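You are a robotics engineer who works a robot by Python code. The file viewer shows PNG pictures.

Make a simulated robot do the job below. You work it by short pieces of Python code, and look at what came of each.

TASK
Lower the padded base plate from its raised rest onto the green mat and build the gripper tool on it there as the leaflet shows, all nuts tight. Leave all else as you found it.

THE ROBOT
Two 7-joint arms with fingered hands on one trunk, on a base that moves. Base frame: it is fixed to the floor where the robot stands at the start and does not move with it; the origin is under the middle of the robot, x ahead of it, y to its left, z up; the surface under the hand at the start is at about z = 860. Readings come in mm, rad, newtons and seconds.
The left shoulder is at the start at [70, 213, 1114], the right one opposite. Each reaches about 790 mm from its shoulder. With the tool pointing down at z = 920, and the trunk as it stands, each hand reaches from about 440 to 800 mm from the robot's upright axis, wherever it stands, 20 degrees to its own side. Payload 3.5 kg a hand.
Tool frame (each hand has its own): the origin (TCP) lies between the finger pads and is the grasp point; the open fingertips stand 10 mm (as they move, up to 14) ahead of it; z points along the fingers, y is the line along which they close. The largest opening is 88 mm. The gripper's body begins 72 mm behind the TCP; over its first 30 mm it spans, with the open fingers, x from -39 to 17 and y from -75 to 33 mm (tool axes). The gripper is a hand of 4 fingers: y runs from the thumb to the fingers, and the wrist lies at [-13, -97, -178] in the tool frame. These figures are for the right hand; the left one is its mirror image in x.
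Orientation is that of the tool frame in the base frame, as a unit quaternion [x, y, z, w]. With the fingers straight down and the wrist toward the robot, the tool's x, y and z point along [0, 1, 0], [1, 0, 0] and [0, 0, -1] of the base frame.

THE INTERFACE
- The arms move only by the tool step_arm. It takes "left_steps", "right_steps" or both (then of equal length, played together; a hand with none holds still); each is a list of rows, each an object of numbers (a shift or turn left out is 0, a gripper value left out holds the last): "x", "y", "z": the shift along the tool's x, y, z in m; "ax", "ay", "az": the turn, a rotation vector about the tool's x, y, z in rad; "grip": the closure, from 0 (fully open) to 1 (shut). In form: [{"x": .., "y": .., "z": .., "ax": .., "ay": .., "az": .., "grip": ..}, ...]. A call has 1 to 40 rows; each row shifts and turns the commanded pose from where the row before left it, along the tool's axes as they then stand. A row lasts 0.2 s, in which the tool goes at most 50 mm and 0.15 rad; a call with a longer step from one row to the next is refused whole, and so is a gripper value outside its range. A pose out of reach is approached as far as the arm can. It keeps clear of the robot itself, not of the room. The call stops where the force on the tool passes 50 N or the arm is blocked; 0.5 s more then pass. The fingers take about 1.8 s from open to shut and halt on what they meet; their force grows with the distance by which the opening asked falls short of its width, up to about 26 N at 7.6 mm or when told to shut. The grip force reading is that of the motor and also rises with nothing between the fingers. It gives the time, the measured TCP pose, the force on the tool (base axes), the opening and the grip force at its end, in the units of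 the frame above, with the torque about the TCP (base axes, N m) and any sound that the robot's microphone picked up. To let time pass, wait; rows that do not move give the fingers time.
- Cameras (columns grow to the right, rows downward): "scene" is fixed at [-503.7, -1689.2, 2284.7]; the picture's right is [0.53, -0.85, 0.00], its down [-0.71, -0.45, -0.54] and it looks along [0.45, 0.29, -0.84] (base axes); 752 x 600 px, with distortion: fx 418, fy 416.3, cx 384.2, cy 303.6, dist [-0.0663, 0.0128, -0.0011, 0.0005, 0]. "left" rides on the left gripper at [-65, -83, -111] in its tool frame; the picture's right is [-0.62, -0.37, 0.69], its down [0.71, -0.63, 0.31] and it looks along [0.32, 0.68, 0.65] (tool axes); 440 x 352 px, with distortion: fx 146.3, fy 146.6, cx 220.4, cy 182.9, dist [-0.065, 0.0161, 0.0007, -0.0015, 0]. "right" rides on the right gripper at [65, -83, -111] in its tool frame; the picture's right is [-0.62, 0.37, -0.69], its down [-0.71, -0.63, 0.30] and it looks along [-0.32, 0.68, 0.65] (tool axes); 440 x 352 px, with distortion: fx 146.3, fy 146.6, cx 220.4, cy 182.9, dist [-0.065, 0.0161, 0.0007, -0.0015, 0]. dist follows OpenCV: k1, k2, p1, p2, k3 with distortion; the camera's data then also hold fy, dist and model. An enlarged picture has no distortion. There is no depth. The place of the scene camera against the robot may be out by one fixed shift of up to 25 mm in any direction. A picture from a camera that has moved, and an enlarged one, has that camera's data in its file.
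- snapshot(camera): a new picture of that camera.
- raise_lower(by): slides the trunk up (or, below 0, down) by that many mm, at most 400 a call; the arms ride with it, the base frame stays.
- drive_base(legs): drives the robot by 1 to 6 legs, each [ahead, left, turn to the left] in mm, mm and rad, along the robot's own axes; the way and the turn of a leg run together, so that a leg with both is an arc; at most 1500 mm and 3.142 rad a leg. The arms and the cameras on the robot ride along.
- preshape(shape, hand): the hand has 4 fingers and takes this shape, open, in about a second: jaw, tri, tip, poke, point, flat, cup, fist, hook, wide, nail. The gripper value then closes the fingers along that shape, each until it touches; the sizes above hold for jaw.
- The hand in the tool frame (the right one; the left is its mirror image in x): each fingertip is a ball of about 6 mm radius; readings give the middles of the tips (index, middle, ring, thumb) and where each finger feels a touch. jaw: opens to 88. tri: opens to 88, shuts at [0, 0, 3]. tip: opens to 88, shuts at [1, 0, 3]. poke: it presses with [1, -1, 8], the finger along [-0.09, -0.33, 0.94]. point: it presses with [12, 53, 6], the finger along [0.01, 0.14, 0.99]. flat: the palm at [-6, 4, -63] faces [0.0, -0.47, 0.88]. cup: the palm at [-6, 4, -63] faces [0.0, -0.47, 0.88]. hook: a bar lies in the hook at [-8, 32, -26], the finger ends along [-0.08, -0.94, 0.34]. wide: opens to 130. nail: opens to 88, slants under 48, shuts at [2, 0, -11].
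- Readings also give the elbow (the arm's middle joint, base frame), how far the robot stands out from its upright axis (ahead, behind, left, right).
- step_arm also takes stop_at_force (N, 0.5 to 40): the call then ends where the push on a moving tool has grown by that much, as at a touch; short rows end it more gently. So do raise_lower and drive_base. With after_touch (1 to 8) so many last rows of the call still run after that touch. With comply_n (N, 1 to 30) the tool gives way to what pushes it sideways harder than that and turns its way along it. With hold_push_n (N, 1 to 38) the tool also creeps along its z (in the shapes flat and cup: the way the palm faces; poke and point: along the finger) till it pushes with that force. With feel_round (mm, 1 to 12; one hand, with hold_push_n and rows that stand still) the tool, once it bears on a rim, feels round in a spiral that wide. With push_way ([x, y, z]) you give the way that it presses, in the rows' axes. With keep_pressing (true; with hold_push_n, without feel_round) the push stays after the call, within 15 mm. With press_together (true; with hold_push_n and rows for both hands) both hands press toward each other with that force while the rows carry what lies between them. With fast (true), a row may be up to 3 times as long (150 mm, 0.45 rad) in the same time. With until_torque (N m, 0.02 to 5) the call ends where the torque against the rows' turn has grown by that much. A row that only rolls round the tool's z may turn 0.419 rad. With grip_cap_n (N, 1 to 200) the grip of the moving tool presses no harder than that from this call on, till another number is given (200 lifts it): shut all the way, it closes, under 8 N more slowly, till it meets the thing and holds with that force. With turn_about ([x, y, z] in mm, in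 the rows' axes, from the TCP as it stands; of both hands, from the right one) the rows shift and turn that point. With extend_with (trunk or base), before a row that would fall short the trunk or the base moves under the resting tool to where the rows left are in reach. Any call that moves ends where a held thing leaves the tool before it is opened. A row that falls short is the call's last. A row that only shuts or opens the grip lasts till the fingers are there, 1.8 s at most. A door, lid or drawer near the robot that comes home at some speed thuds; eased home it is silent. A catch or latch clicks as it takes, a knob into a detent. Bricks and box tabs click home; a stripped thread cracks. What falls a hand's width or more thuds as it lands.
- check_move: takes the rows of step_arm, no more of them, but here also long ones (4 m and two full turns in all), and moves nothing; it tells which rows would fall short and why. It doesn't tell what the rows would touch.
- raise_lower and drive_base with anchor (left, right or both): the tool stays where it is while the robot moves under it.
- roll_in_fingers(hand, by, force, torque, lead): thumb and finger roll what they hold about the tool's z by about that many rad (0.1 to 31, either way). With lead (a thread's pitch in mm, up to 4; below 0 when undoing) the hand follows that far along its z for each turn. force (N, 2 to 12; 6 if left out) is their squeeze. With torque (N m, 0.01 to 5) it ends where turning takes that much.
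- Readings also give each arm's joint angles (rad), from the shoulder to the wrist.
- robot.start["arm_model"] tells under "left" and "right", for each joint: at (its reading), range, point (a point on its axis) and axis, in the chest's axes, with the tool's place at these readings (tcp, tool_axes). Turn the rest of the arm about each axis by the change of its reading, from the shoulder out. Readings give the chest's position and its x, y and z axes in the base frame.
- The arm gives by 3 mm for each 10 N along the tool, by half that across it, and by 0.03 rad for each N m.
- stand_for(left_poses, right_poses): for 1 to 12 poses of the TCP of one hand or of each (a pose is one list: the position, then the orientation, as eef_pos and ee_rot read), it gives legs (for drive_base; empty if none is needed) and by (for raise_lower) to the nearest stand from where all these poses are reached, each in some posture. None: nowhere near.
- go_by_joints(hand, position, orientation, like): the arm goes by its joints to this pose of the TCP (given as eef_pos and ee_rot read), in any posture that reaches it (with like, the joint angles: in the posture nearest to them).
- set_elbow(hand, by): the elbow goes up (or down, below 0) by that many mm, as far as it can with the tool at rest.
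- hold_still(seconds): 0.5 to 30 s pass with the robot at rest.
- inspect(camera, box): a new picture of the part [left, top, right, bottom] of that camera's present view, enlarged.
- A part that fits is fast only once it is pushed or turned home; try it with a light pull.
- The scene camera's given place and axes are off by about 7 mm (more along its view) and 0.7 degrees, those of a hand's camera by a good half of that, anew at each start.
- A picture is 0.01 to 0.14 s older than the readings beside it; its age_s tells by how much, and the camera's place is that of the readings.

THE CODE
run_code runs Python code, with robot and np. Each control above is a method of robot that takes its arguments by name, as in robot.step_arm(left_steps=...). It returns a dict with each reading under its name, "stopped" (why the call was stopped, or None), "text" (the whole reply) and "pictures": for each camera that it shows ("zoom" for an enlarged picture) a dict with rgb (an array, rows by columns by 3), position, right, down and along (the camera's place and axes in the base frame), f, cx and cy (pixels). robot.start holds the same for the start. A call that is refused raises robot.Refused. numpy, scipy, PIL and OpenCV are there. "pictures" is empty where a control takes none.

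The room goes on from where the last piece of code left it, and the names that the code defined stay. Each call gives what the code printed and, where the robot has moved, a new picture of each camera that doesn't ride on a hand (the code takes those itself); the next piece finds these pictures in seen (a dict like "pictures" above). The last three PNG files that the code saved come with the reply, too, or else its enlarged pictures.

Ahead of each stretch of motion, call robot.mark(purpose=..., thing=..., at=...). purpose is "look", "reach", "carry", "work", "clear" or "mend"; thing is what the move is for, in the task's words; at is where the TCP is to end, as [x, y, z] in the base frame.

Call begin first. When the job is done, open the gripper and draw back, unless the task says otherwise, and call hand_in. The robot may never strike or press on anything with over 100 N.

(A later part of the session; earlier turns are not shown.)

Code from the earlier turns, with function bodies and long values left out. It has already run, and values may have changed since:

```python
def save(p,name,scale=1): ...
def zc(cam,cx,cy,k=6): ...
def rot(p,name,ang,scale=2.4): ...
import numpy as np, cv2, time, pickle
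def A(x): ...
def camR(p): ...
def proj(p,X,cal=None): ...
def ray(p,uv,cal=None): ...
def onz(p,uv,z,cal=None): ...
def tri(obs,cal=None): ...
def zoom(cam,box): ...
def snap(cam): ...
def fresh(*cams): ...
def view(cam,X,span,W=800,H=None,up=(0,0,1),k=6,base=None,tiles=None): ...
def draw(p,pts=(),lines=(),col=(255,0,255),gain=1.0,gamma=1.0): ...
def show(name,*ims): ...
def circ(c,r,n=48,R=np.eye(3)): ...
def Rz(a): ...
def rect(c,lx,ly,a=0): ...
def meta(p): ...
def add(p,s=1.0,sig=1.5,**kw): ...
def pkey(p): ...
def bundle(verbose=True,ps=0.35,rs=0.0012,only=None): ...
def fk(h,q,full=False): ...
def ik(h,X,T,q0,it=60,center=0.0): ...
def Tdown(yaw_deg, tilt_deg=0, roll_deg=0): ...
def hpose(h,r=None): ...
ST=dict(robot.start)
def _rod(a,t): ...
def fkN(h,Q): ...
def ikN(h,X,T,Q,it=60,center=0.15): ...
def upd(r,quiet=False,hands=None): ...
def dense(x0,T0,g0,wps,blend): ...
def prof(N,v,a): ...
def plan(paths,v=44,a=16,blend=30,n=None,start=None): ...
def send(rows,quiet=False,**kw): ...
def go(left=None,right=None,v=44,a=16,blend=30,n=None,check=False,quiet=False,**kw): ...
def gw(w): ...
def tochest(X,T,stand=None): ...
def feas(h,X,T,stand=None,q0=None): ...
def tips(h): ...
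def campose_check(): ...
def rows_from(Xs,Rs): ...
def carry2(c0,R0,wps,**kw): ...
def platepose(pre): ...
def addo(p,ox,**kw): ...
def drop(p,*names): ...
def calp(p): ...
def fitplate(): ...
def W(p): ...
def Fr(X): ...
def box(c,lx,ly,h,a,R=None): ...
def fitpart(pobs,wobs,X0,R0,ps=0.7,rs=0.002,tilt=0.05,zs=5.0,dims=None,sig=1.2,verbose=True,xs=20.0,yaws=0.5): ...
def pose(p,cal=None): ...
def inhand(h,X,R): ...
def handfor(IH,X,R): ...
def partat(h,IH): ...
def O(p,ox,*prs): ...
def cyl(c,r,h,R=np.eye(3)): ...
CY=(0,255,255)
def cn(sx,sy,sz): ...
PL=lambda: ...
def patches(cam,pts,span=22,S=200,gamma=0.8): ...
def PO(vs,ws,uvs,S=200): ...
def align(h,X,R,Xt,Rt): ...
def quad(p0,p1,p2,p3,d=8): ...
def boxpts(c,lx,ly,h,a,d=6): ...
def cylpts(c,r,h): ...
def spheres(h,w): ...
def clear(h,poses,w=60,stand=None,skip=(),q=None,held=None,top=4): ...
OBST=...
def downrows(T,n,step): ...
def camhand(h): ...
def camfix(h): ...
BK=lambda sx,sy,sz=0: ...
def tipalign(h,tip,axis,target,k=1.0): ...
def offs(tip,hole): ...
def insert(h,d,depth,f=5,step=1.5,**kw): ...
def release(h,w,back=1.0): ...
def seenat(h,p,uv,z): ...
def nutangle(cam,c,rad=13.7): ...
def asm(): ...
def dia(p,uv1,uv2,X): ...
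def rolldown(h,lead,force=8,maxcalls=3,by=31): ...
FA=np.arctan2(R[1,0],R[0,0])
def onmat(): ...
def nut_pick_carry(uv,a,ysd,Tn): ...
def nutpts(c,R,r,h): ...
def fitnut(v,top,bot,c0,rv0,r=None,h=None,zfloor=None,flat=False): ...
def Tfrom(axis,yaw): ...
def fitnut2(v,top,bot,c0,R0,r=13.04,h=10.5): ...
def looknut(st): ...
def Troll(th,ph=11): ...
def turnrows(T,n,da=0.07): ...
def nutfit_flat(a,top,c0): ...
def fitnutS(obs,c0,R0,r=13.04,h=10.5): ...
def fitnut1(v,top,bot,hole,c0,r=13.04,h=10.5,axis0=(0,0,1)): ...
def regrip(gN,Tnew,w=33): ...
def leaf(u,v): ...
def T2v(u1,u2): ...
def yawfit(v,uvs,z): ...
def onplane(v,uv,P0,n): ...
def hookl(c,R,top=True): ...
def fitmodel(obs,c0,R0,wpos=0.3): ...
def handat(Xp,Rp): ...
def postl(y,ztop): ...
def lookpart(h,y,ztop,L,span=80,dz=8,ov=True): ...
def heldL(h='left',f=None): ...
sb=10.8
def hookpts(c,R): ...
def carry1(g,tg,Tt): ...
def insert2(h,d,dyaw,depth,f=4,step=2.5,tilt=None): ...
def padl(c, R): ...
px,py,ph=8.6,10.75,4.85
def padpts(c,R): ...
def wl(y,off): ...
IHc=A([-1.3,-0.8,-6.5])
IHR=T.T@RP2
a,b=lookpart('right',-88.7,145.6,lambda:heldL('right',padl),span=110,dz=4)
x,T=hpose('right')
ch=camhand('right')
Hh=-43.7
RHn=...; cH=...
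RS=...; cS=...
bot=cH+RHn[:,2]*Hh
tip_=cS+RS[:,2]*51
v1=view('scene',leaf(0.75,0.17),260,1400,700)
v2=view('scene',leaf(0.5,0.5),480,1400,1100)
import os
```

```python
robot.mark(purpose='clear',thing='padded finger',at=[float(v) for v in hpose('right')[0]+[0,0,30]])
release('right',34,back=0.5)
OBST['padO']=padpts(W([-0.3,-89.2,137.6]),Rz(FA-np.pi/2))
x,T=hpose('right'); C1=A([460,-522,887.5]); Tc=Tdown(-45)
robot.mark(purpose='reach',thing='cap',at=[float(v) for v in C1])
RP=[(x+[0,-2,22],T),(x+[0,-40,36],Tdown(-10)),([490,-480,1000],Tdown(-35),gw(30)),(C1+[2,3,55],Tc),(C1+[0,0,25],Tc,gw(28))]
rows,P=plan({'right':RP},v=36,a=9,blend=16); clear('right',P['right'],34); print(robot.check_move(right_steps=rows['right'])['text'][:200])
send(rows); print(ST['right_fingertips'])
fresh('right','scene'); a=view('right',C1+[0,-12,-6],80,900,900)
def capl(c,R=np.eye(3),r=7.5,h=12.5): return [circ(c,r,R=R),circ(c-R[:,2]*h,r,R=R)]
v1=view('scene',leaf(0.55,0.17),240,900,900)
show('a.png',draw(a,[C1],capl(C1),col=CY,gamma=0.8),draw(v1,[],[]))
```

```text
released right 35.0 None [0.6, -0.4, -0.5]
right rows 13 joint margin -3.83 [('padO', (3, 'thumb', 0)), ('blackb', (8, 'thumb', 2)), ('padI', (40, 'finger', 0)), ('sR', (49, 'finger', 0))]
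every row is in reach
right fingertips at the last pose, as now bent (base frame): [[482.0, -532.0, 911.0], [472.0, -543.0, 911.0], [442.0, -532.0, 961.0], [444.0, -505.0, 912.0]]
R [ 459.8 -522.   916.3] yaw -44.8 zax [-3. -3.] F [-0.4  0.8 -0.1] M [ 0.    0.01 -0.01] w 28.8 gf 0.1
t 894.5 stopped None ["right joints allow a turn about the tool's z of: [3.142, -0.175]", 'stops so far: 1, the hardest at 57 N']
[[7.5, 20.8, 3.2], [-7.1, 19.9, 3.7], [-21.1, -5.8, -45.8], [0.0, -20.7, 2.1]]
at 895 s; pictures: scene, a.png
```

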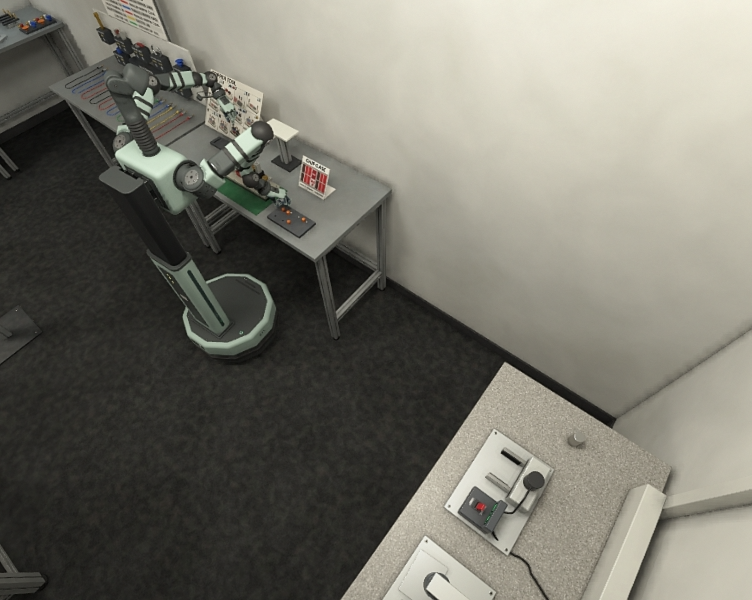

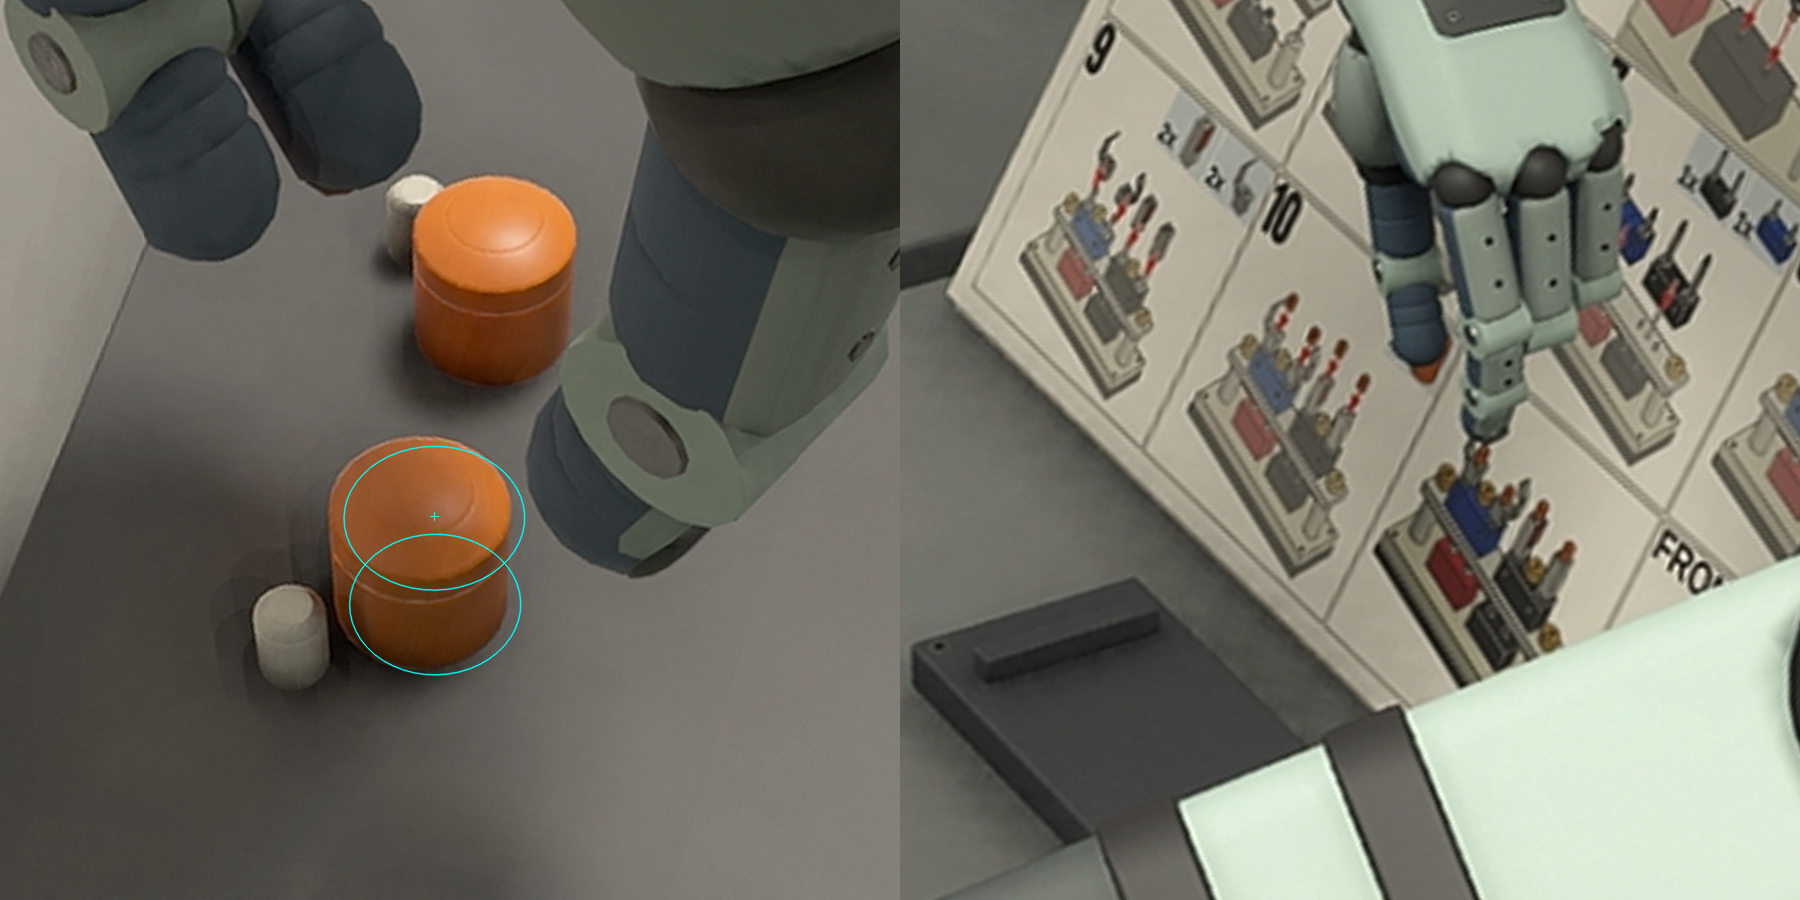

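```python
print('pin',onz(a,(293,658),875),'cap2',onz(a,(495,234),887.5))
cC=seenat('right',a,(420,507),887.5)
IHc=A([0,-0.3,-1.0]); g=cC-Tc@IHc
rows,_=plan({'right':[(g+[0,0,8],Tc,gw(27)),(g,Tc,gw(25))]},v=8,a=4,blend=3); send(rows,stop_at_force=4); print(ST['right_fingertips'])
def lookcap():
    fresh('right'); x,T=hpose('right'); ch=camhand('right'); a=view('right',ch+T@A([0,0,3]),50,800,800)
    show('a.png',draw(a,[ch+T@IHc],capl(ch+T@IHc),col=CY,gamma=0.8)); return a
a=lookcap()
```

```text
pin [ 471.42 -514.85  875.  ] cap2 [ 458.19 -555.36  887.5 ]
seen [ 460.69 -522.71  888.14] camfix [-0.63  0.56  1.28]
R [ 462.2 -522.6  884.7] yaw -45.1 zax [ 1. -2.] F [-0.1  0.3 -0.2] M [ 0.02 -0.01 -0.02] w 24.6 gf 0.0
t 896.4 stopped None ["right joints allow a turn about the tool's z of: [3.142, -0.175]", 'stops so far: 1, the hardest at 57 N']
[[7.7, 19.1, 3.3], [-6.8, 18.3, 3.9], [-21.1, -5.8, -45.8], [0.3, -18.9, 2.7]]
at 896 s; pictures: scene, a.png
```

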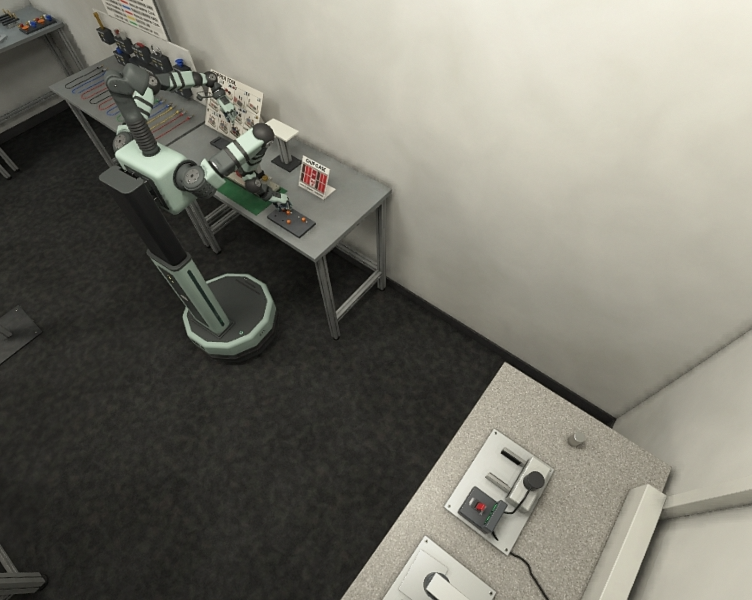

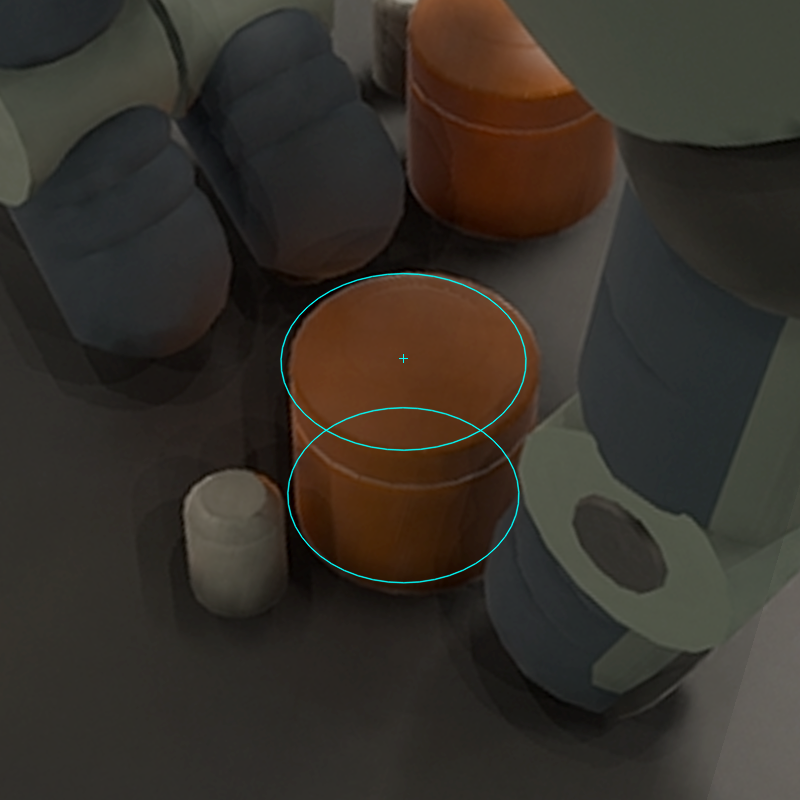

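```python
send({'right':[{'x':-0.0003,'y':-0.0006,'grip':gw(21)},{'grip':1.0},{}]},grip_cap_n=7); print(ST['right_fingertips'])
assert ST['stopped'] is None and 4<ST['right_grip_width']<20
x,T=hpose('right'); robot.mark(purpose='carry',thing='cap',at=[float(v) for v in W([0,-88.7,149])])
rows,_=plan({'right':[(x+[0,1,30],T)]},v=12,a=5,blend=3); send(rows); print(ST['right_fingertips'])
a=lookcap()
```

```text
R [ 462.2 -522.6  884.7] yaw -45.1 zax [ 1. -2.] F [-0.4 -0.1 -0.2] M [-0.02 -0.01 -0.02] w 10.2 gf 6.3
t 898.1 stopped None ['left_mean force: [0.21, -0.19, -0.11]', 'right_mean force: [-0.31, -0.15, -0.04]', 'right_touch: [[4.8, 9.2, 2.4], [-4.3, 6.6, 2.8], -, [0.5, -3.6, 1.9]]', "right joints allow a turn about the tool's z of: [3.142, -0.175]", 'stops so far: 1, the hardest at 57 N']
[[7.8, 11.5, 3.3], [-7.1, 9.6, 2.8], [-21.2, -6.0, -49.3], [1.0, -9.0, 2.3]]
R [ 462.  -520.4  913.5] yaw -45.1 zax [ 1. -2.] F [-0.5  0.2  0.4] M [0.   0.01 0.01] w 9.4 gf 6.8
t 900.0 stopped None ['right_touch: [[5.1, 8.0, 1.8], [-3.3, 6.1, 3.1], -, [0.3, -5.0, 2.3]]', "right joints allow a turn about the tool's z of: [3.142, -0.175]", 'stops so far: 1, the hardest at 57 N']
[[8.2, 11.3, 2.8], [-7.0, 8.1, 3.1], [-20.5, -3.7, -54.5], [0.1, -8.8, 1.7]]
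at 900 s; pictures: scene, a.png
```

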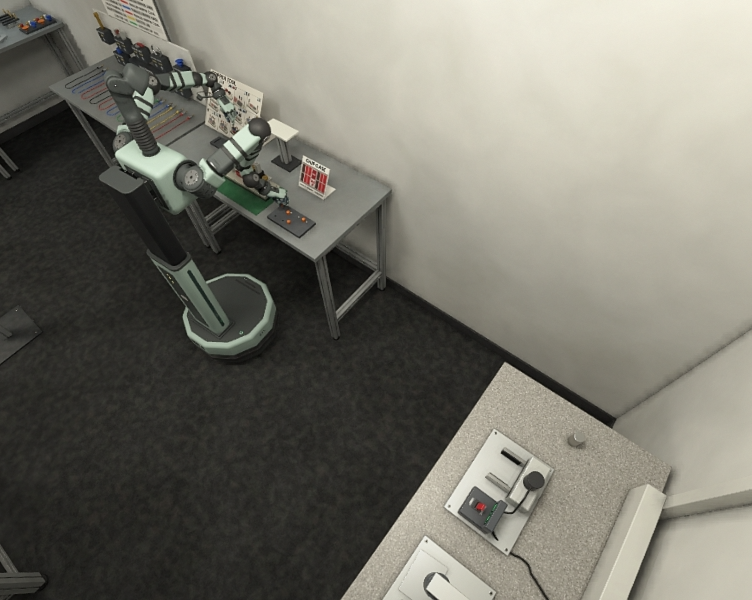

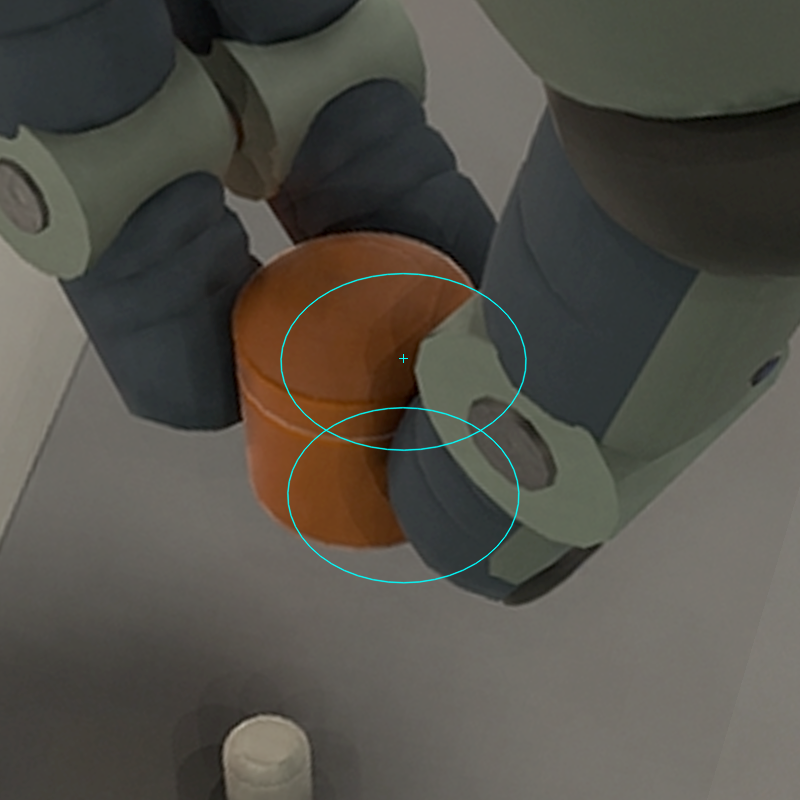

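```python
IHc=A([0.5,3.5,-1.3])
def capto(y,ztip,yaw,via,dy=0):
    Tt=Tdown(yaw); tg=W([-0.3,y+dy,ztip+3+12.5])-Tt@IHc
    RP=[v_ if isinstance(v_,tuple) else (v_,) for v_ in via]+[(tg+[2,-6,18],Tt),(tg+[0,0,7],Tt),(tg,Tt)]
    rows,P=plan({'right':RP},v=34,a=7,blend=16); clear('right',P['right'],18,held=cylpts([0,3,11.5],7.5,12.5)); return rows
def lookpost(y,ztip,span=50,dz=2,ov=True):
    fresh('left','right'); X=W([-0.3,y,ztip+dz]); a=view('right',X,span,800,800); b=view('left',X,span,800,800)
    L=[A([W([-0.3,y,ztip+16]),W([-0.3,y,ztip-8])])] if ov else []
    show('a.png',draw(a,[],L,col=CY,gamma=0.75),draw(b,[],L,col=CY,gamma=0.75)); return a,b
rows=capto(-88.7,146,8,[([520,-470,985],Tdown(-28)),([545,-395,1068],Tdown(-5))],dy=-0.7)
send(rows); print(ST['right_fingertips'])
a,b=lookpost(-89.4,146)
```

```text
right rows 15 joint margin 0.06 [('blackb', (3, 'held', 15)), ('padO', (11, 'held', 15)), ('padI', (42, 'finger', 15)), ('sR', (62, 'thumb', 7))]
R [ 522.6 -342.7 1052.6] yaw 7.7 zax [-6.  8.] F [-0.1  0.7 -0.6] M [ 0.   -0.02  0.01] w 9.4 gf 6.7
t 903.9 stopped None ['right_touch: [[5.0, 8.9, 2.2], [-4.3, 5.8, 2.7], -, [-1.0, -5.6, 1.1]]', "right joints allow a turn about the tool's z of: [3.665, -3.316]", 'stops so far: 1, the hardest at 57 N']
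[[8.2, 11.3, 2.8], [-7.0, 8.1, 3.1], [-20.5, -3.7, -54.5], [0.1, -8.8, 1.7]]
at 904 s; pictures: scene, a.png
```

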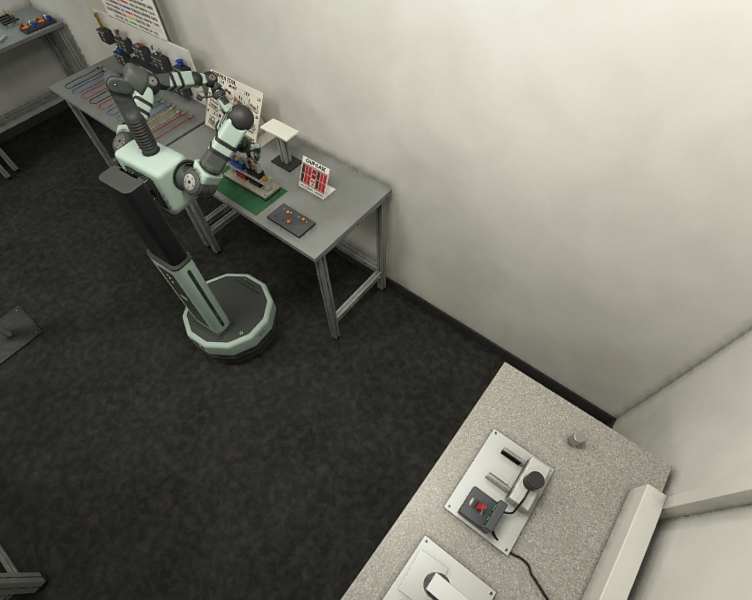

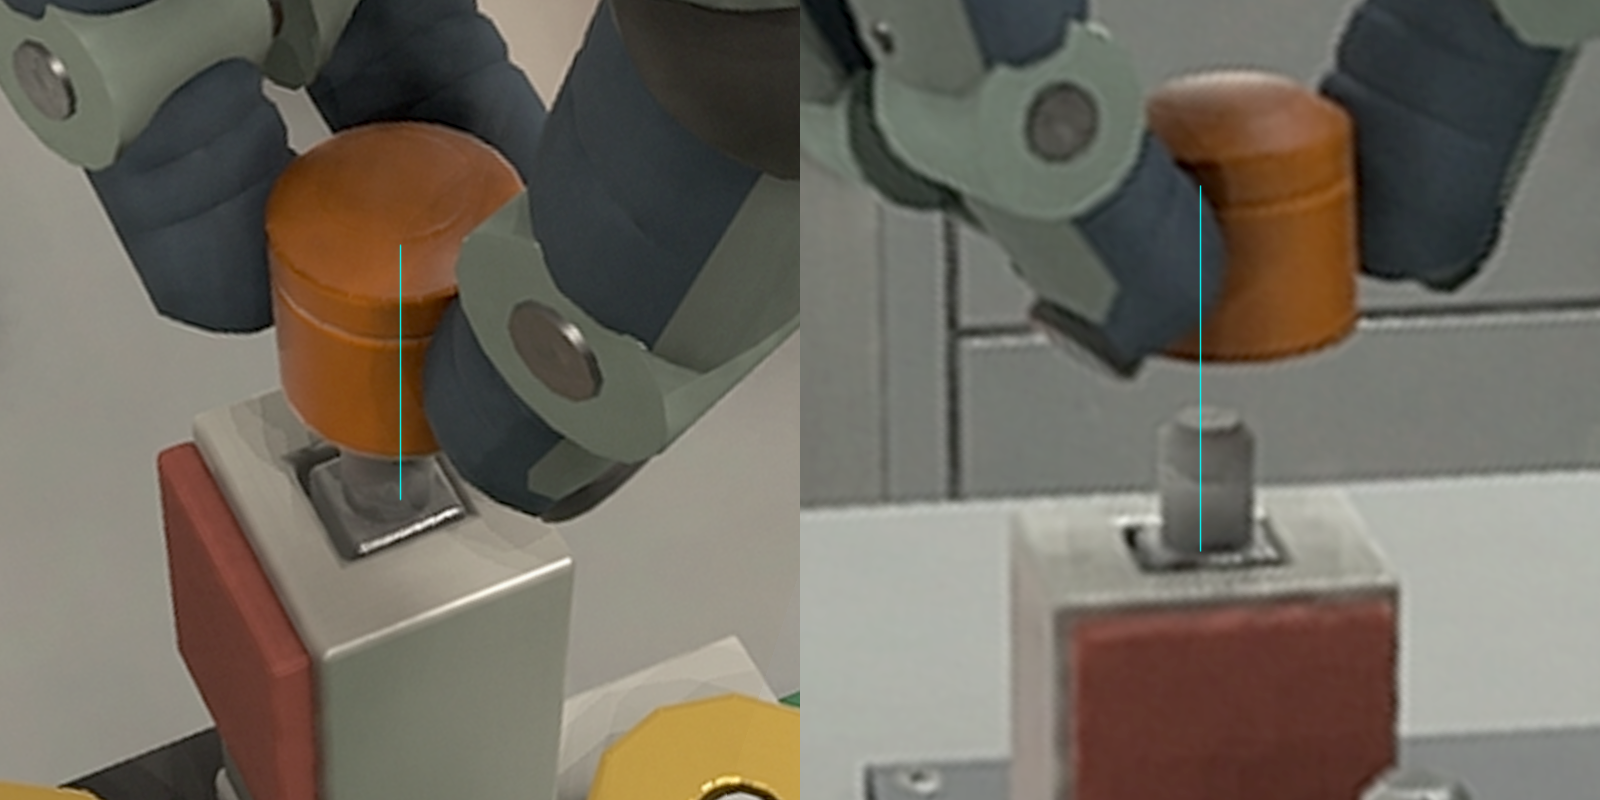

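```python
d=offs([(a,(400,368)),(b,(440,323))],[(a,(388,487)),(b,(408,533))])
d2=offs([(a,(396,212)),(b,(434,122))],[(a,(388,487)),(b,(408,533))])
print(dia(a,(266,212),(526,212),W([0,-89,163])), Fr(onz(b,(406,418),W([0,0,146])[2])))
```

```text
tip [ -2.48 -88.39 153.42] hole [ -0.48 -88.46 139.65] miss [0.23 0.23] [0.21 0.21] offset [  1.99  -0.19 -13.77]
tip [ -2.08 -88.33 166.45] hole [ -0.48 -88.46 139.65] miss [0.23 0.23] [0.21 0.21] offset [  1.58  -0.23 -26.8 ]
15.100509772493833 [ -1.09 -91.73 146.  ]
at 904 s; pictures: none, as the robot has not moved
```

```python
r=insert2('right',A([1.9,-0.2,0]),0,18,f=5,step=1.5); print(r.get('heard'), ST['right_fingertips'])
a,b=lookpost(-89.4,146,dz=-2,ov=False)
```

```text
R [ 522.7 -344.9 1045.1] yaw 7.7 zax [-6.  8.] F [ 0.3 -1.5  1.7] M [0.   0.01 0.01] w 9.9 gf 7.1
t 906.5 stopped stopped in row 11 (right hand): the force on the tool changed by as much as was asked; the commanded pose now lies on the row's line, as far along as the tool got ['right_touch: [[5.2, 7.9, 2.8], [-4.2, 5.8, 3.1], -, [0.4, -4.7, 1.0]]', "right joints allow a turn about the tool's z of: [3.665, -3.316]", 'stops so far: 1, the hardest at 57 N', "stopped in row 11 (right hand): the force on the tool changed by as much as was asked; the commanded pose now lies on the row's line, as far along as the tool got"]
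sank [-0.1  2.2  7.5]
None [[8.2, 11.3, 2.8], [-7.0, 8.1, 3.1], [-20.5, -3.7, -54.5], [0.1, -8.8, 1.7]]
at 907 s; pictures: scene, a.png
```

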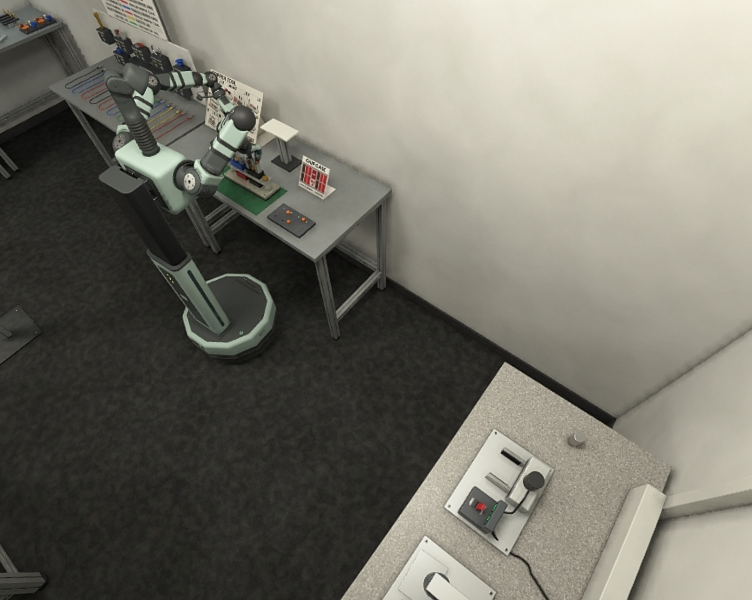

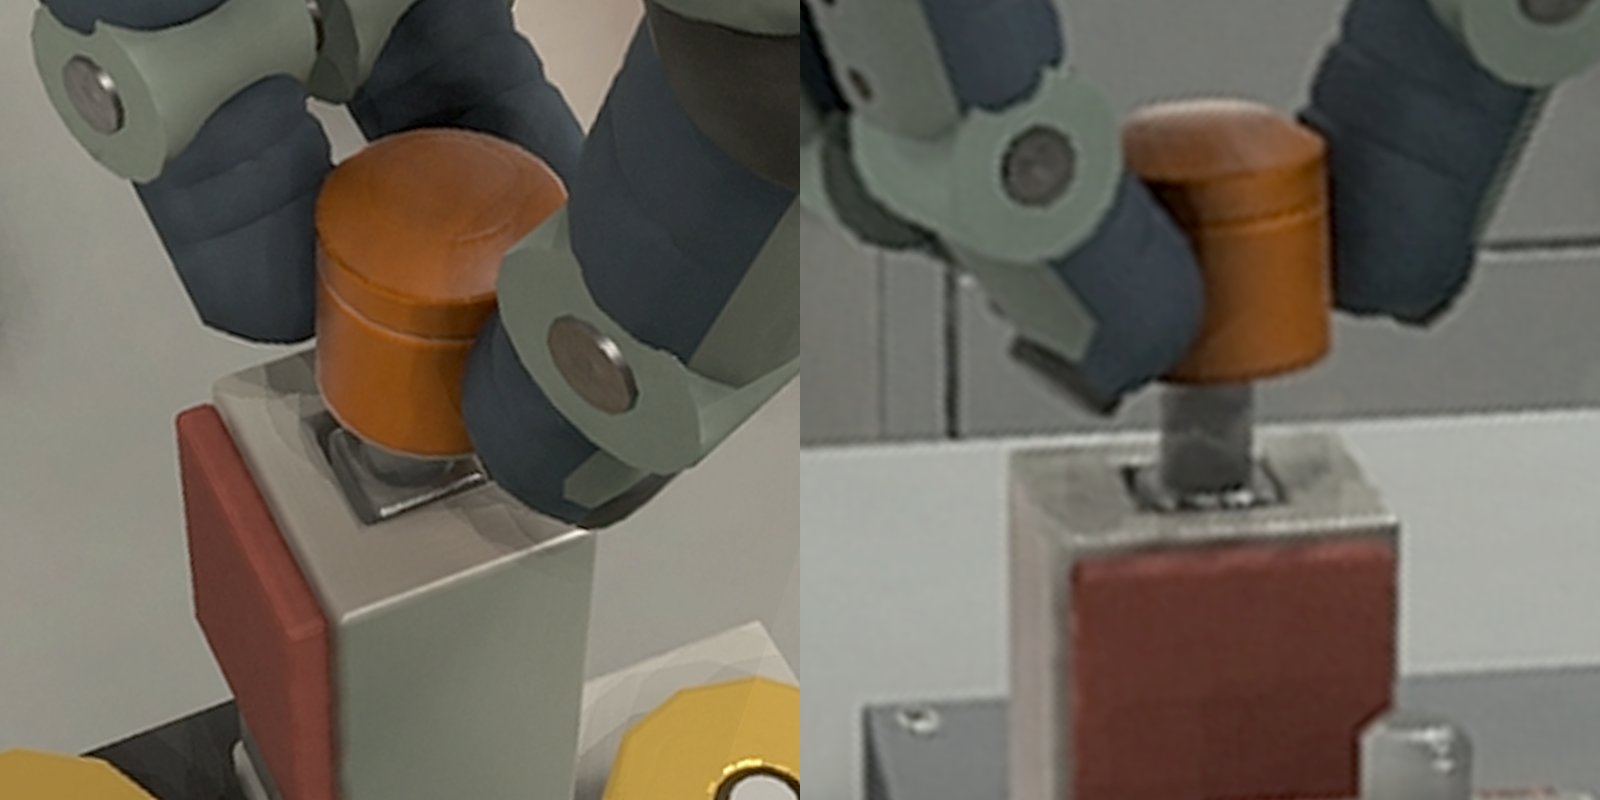

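```python
d=offs([(a,(437,368)),(b,(412,345))],[(a,(408,452)),(b,(408,472))])
x,T=hpose('right'); dd=T.T@A([d[0],d[1],0.8])/1000
rows=[dict(x=float(dd[0]),y=float(dd[1]),z=float(dd[2])),{}]+downrows(T,10,1.3)
r=send({'right':rows},stop_at_force=5); print(x-hpose('right')[0],r.get('heard'), ST['right_fingertips'])
a,b=lookpost(-89.4,146,dz=-2,ov=False)
```

```text
tip [ -1.33 -91.43 146.99] hole [ -0.8  -89.74 139.15] miss [0.12 0.12] [0.09 0.09] offset [ 0.64  1.66 -7.84]
R [ 524.3 -342.5 1037.4] yaw 7.7 zax [-6.  8.] F [ 0.2 -2.1  2. ] M [ 0.01 -0.04 -0.03] w 9.9 gf 7.0
t 909.4 stopped stopped in row 12 (right hand): the force on the tool changed by as much as was asked; the commanded pose now lies on the row's line, as far along as the tool got ['right_touch: [[5.1, 9.2, 4.6], [-4.8, 6.5, 4.2], -, [0.0, -4.0, 0.8]]', "right joints allow a turn about the tool's z of: [3.665, -3.316]", 'stops so far: 1, the hardest at 57 N', "stopped in row 12 (right hand): the force on the tool changed by as much as was asked; the commanded pose now lies on the row's line, as far along as the tool got"]
[-1.6 -2.4  7.7] None [[6.9, 10.6, 3.0], [-7.0, 8.1, 3.1], [-20.5, -3.7, -54.5], [0.5, -10.1, 2.3]]
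at 909 s; pictures: scene, a.png
```

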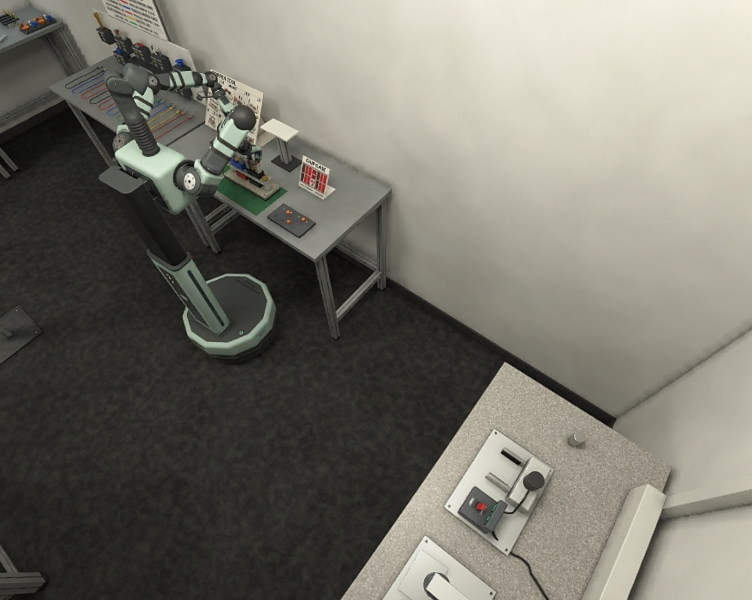

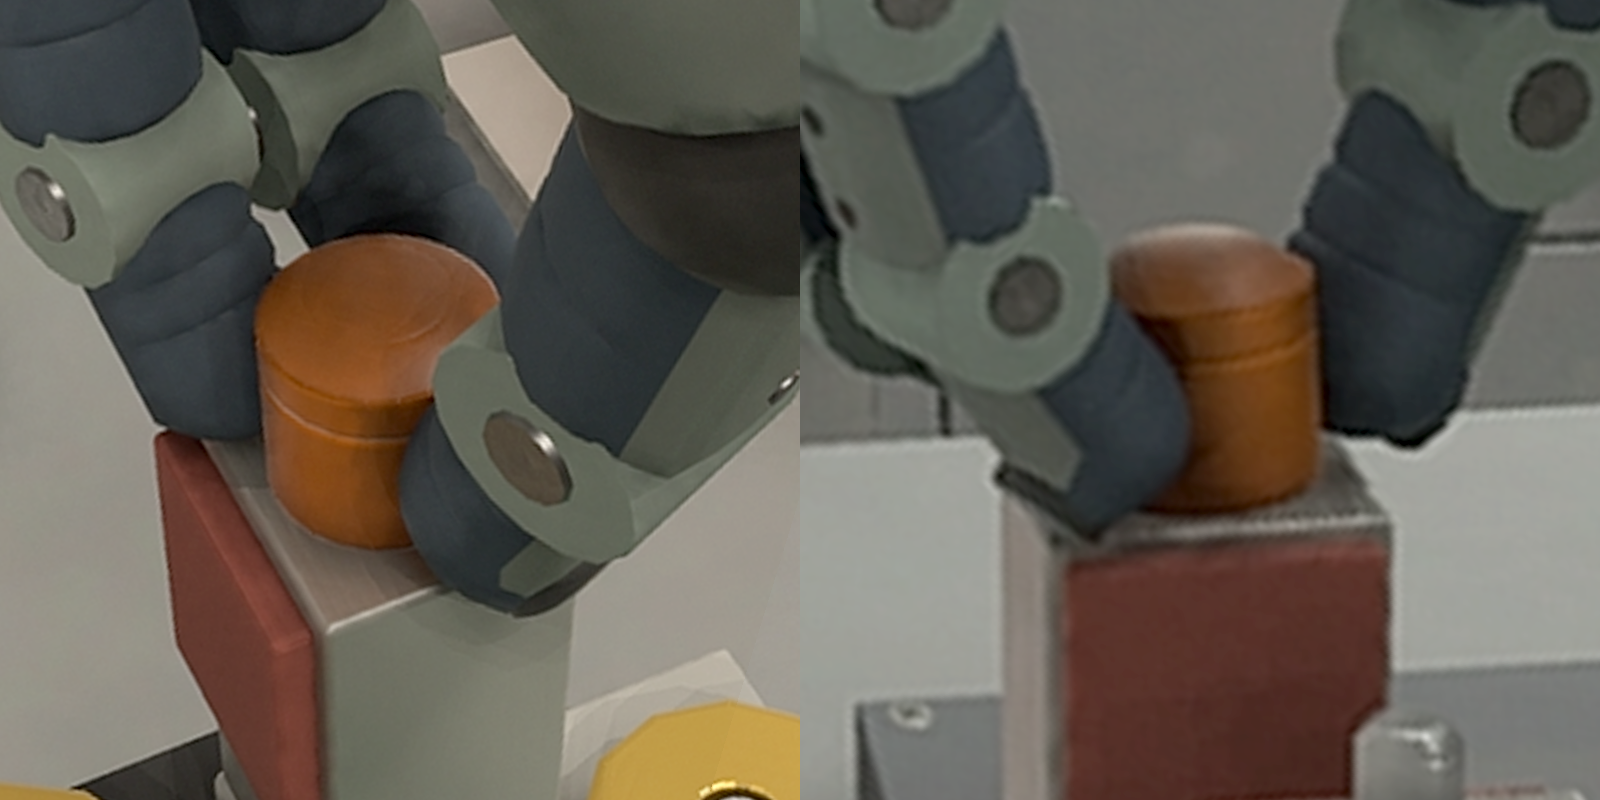

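```python
x,T=hpose('right'); robot.mark(purpose='work',thing='cap',at=[float(v) for v in x+[0,0,-1.5]])
r=send({'right':[{'grip':1.0},{}]+downrows(T,7,1.0)},stop_at_force=15,grip_cap_n=14); print(x-hpose('right')[0],r.get('heard'), ST['right_fingertips'])
a,b=lookpost(-89.4,146,dz=-2,ov=False)
```

```text
R [ 524.9 -341.9 1037.6] yaw 7.7 zax [5. 9.] F [ 0.6 -2.8 15.7] M [-0.02 -0.1   0.  ] w 9.9 gf 14.4
t 911.4 stopped None ['right_touch: [[5.1, 9.6, 5.3], [-4.6, 4.3, 6.8], -, [-0.4, -6.2, 2.2]]', "right joints allow a turn about the tool's z of: [3.665, -3.316]", 'stops so far: 1, the hardest at 57 N']
[-0.6 -0.6 -0.2] None [[7.1, 10.0, 2.1], [-7.3, 7.5, 2.0], [-20.5, -3.7, -54.5], [0.6, -8.6, 1.6]]
at 911 s; pictures: scene, a.png
```

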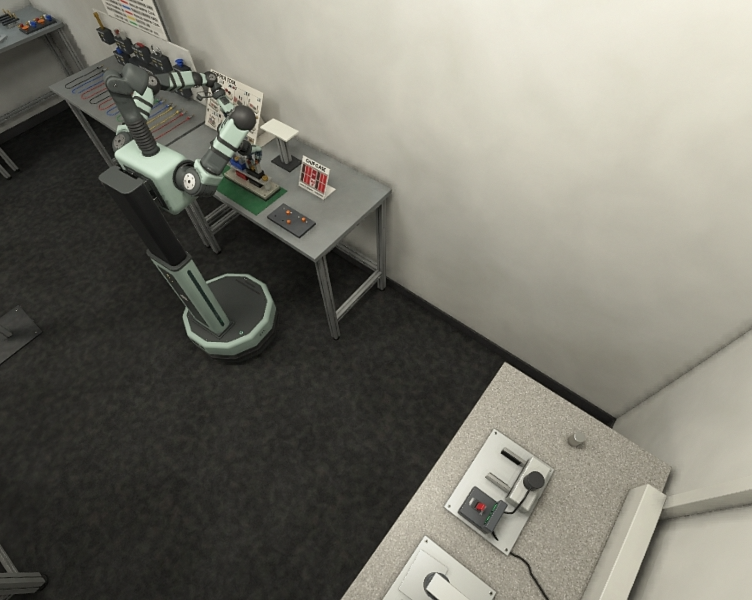

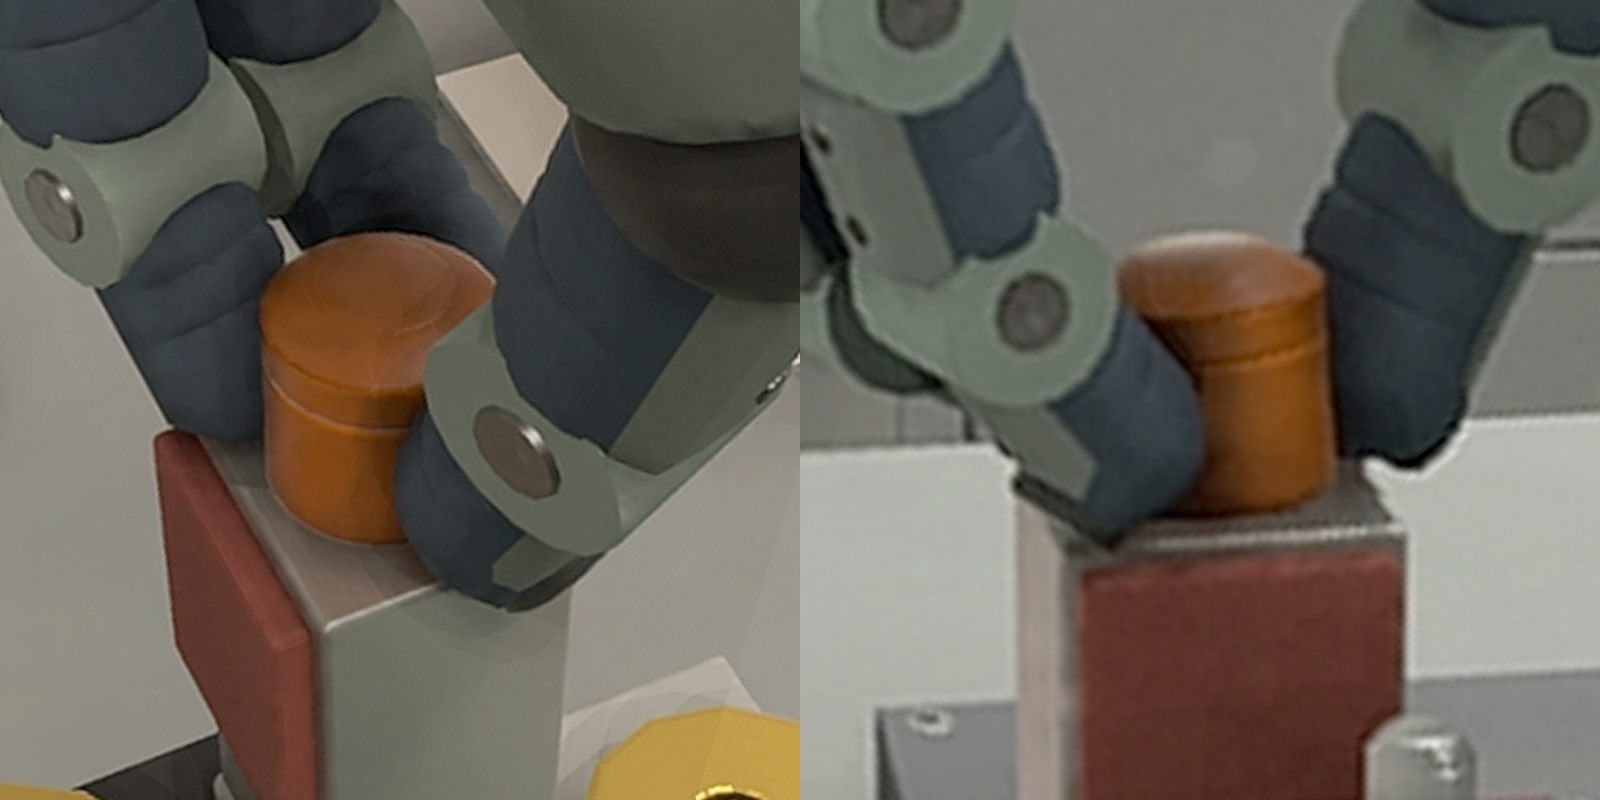

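```python
def presscap(up=17,shift=(0,2.0),f=16,n=12):
    x,T=hpose('right'); s_=T@A([shift[0],shift[1],0])
    r1=downrows(T,1,-up*0.3); r1[0]['grip']=gw(21)
    r2=downrows(T,2,-up*0.35); r2[1]['y']+=shift[1]/1000; r2[1]['x']+=shift[0]/1000
    send({'right':r1+[{}]+r2+[{'grip':1.0}]},grip_cap_n=8,quiet=True); print(ST['right_fingertips'],ST['right_grip_width'],hpose('right')[0]-x)
presscap(up=20)
a,b=lookpost(-89.4,146,dz=2,ov=False)
```

```text
[[7.2, 4.2, 3.8], [-8.1, 5.9, 3.6], [-21.4, -6.2, -47.3], [0.7, -5.3, 1.1]] 0.0 [ 1.7  0.1 13. ]
at 914 s; pictures: scene, a.png
```

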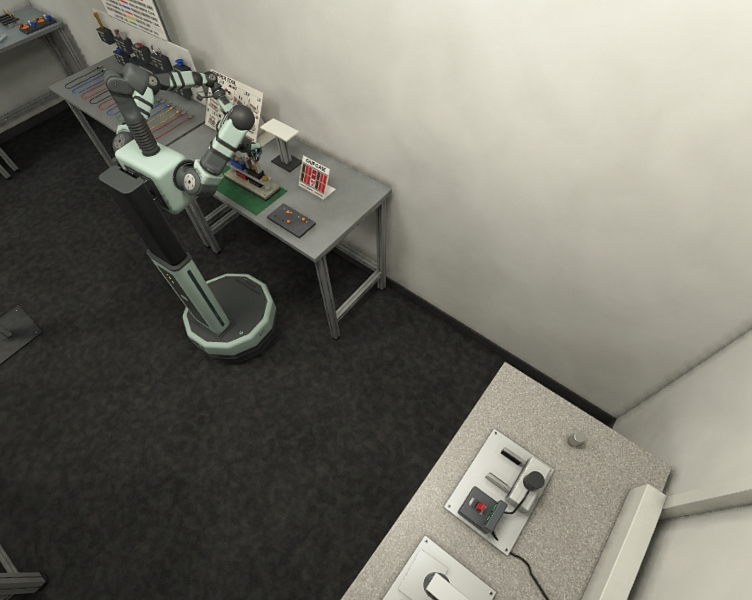

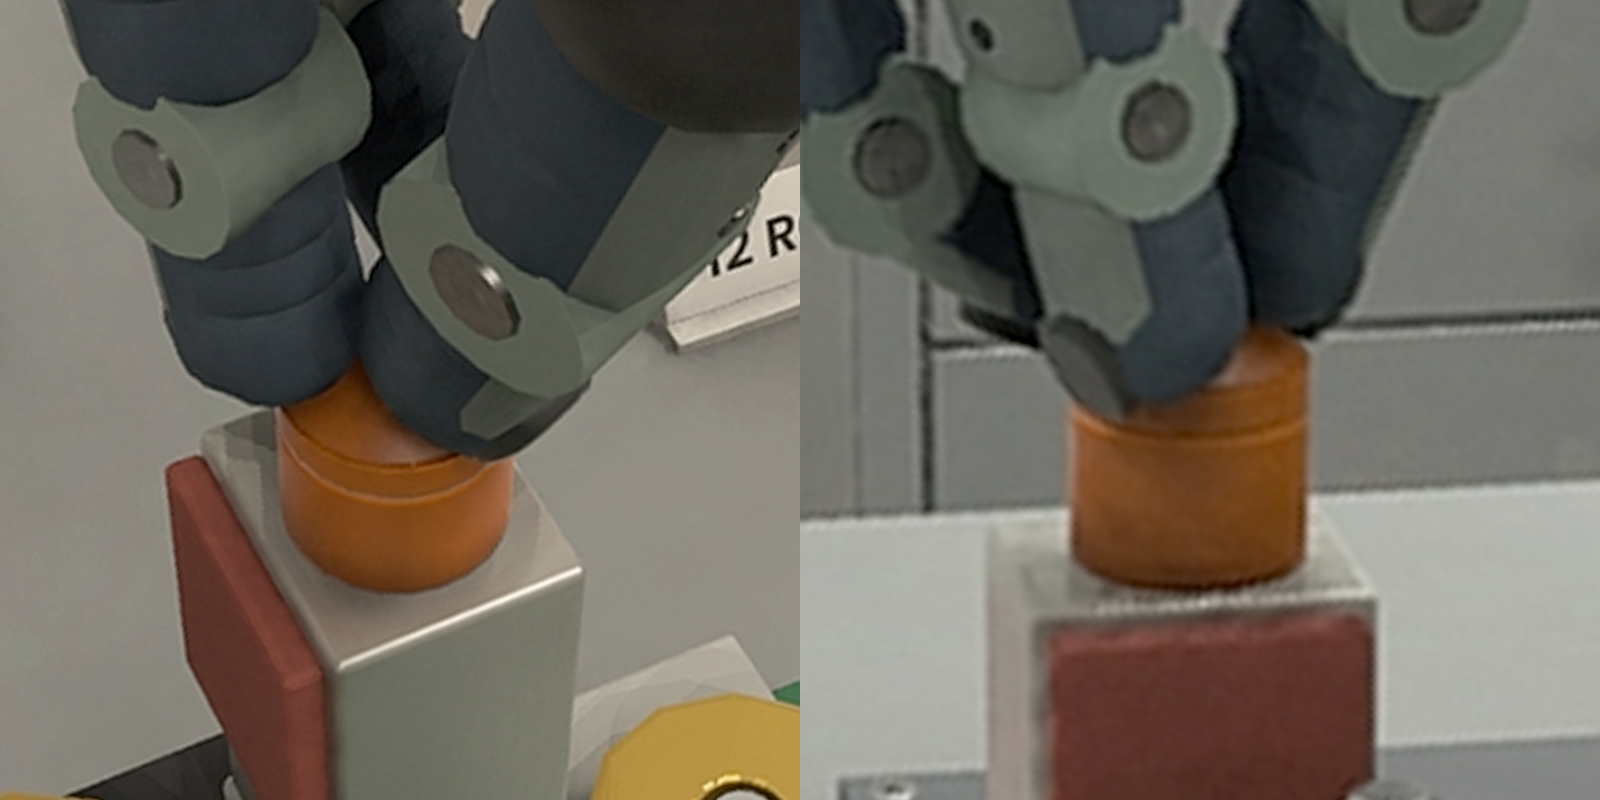

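```python
x,T=hpose('right')
r=send({'right':downrows(T,11,1.3)},stop_at_force=16); print(x-hpose('right')[0],r.get('heard'), ST['right_fingertips']); print([l for l in r['text'].split('\n') if 'heard' in l or 'click' in l])
a,b=lookpost(-89.4,146,dz=2,ov=False)
```

```text
R [ 525.5 -343.  1053.4] yaw 8.3 zax [1. 4.] F [-0.8 -0.5  3.2] M [ 0.02 -0.01 -0.03] w 0.9 gf 4.9
t 915.7 stopped stopped in row 7 (right hand): the force on the tool changed by as much as was asked; the commanded pose now lies on the row's line, as far along as the tool got ['right_touch: [[4.2, 4.2, 5.2], -, -, [1.5, -4.5, 5.6]]', "right joints allow a turn about the tool's z of: [3.665, -3.316]", 'heard: snap', 'stops so far: 1, the hardest at 57 N', "stopped in row 7 (right hand): the force on the tool changed by as much as was asked; the commanded pose now lies on the row's line, as far along as the tool got"]
[ 1.1  1.2 -2.8] snap [[7.0, 5.5, 2.6], [-7.8, 2.6, 1.8], [-20.7, -5.3, -51.6], [0.1, -3.8, 2.2]]
['heard: snap']
at 916 s; pictures: scene, a.png
```

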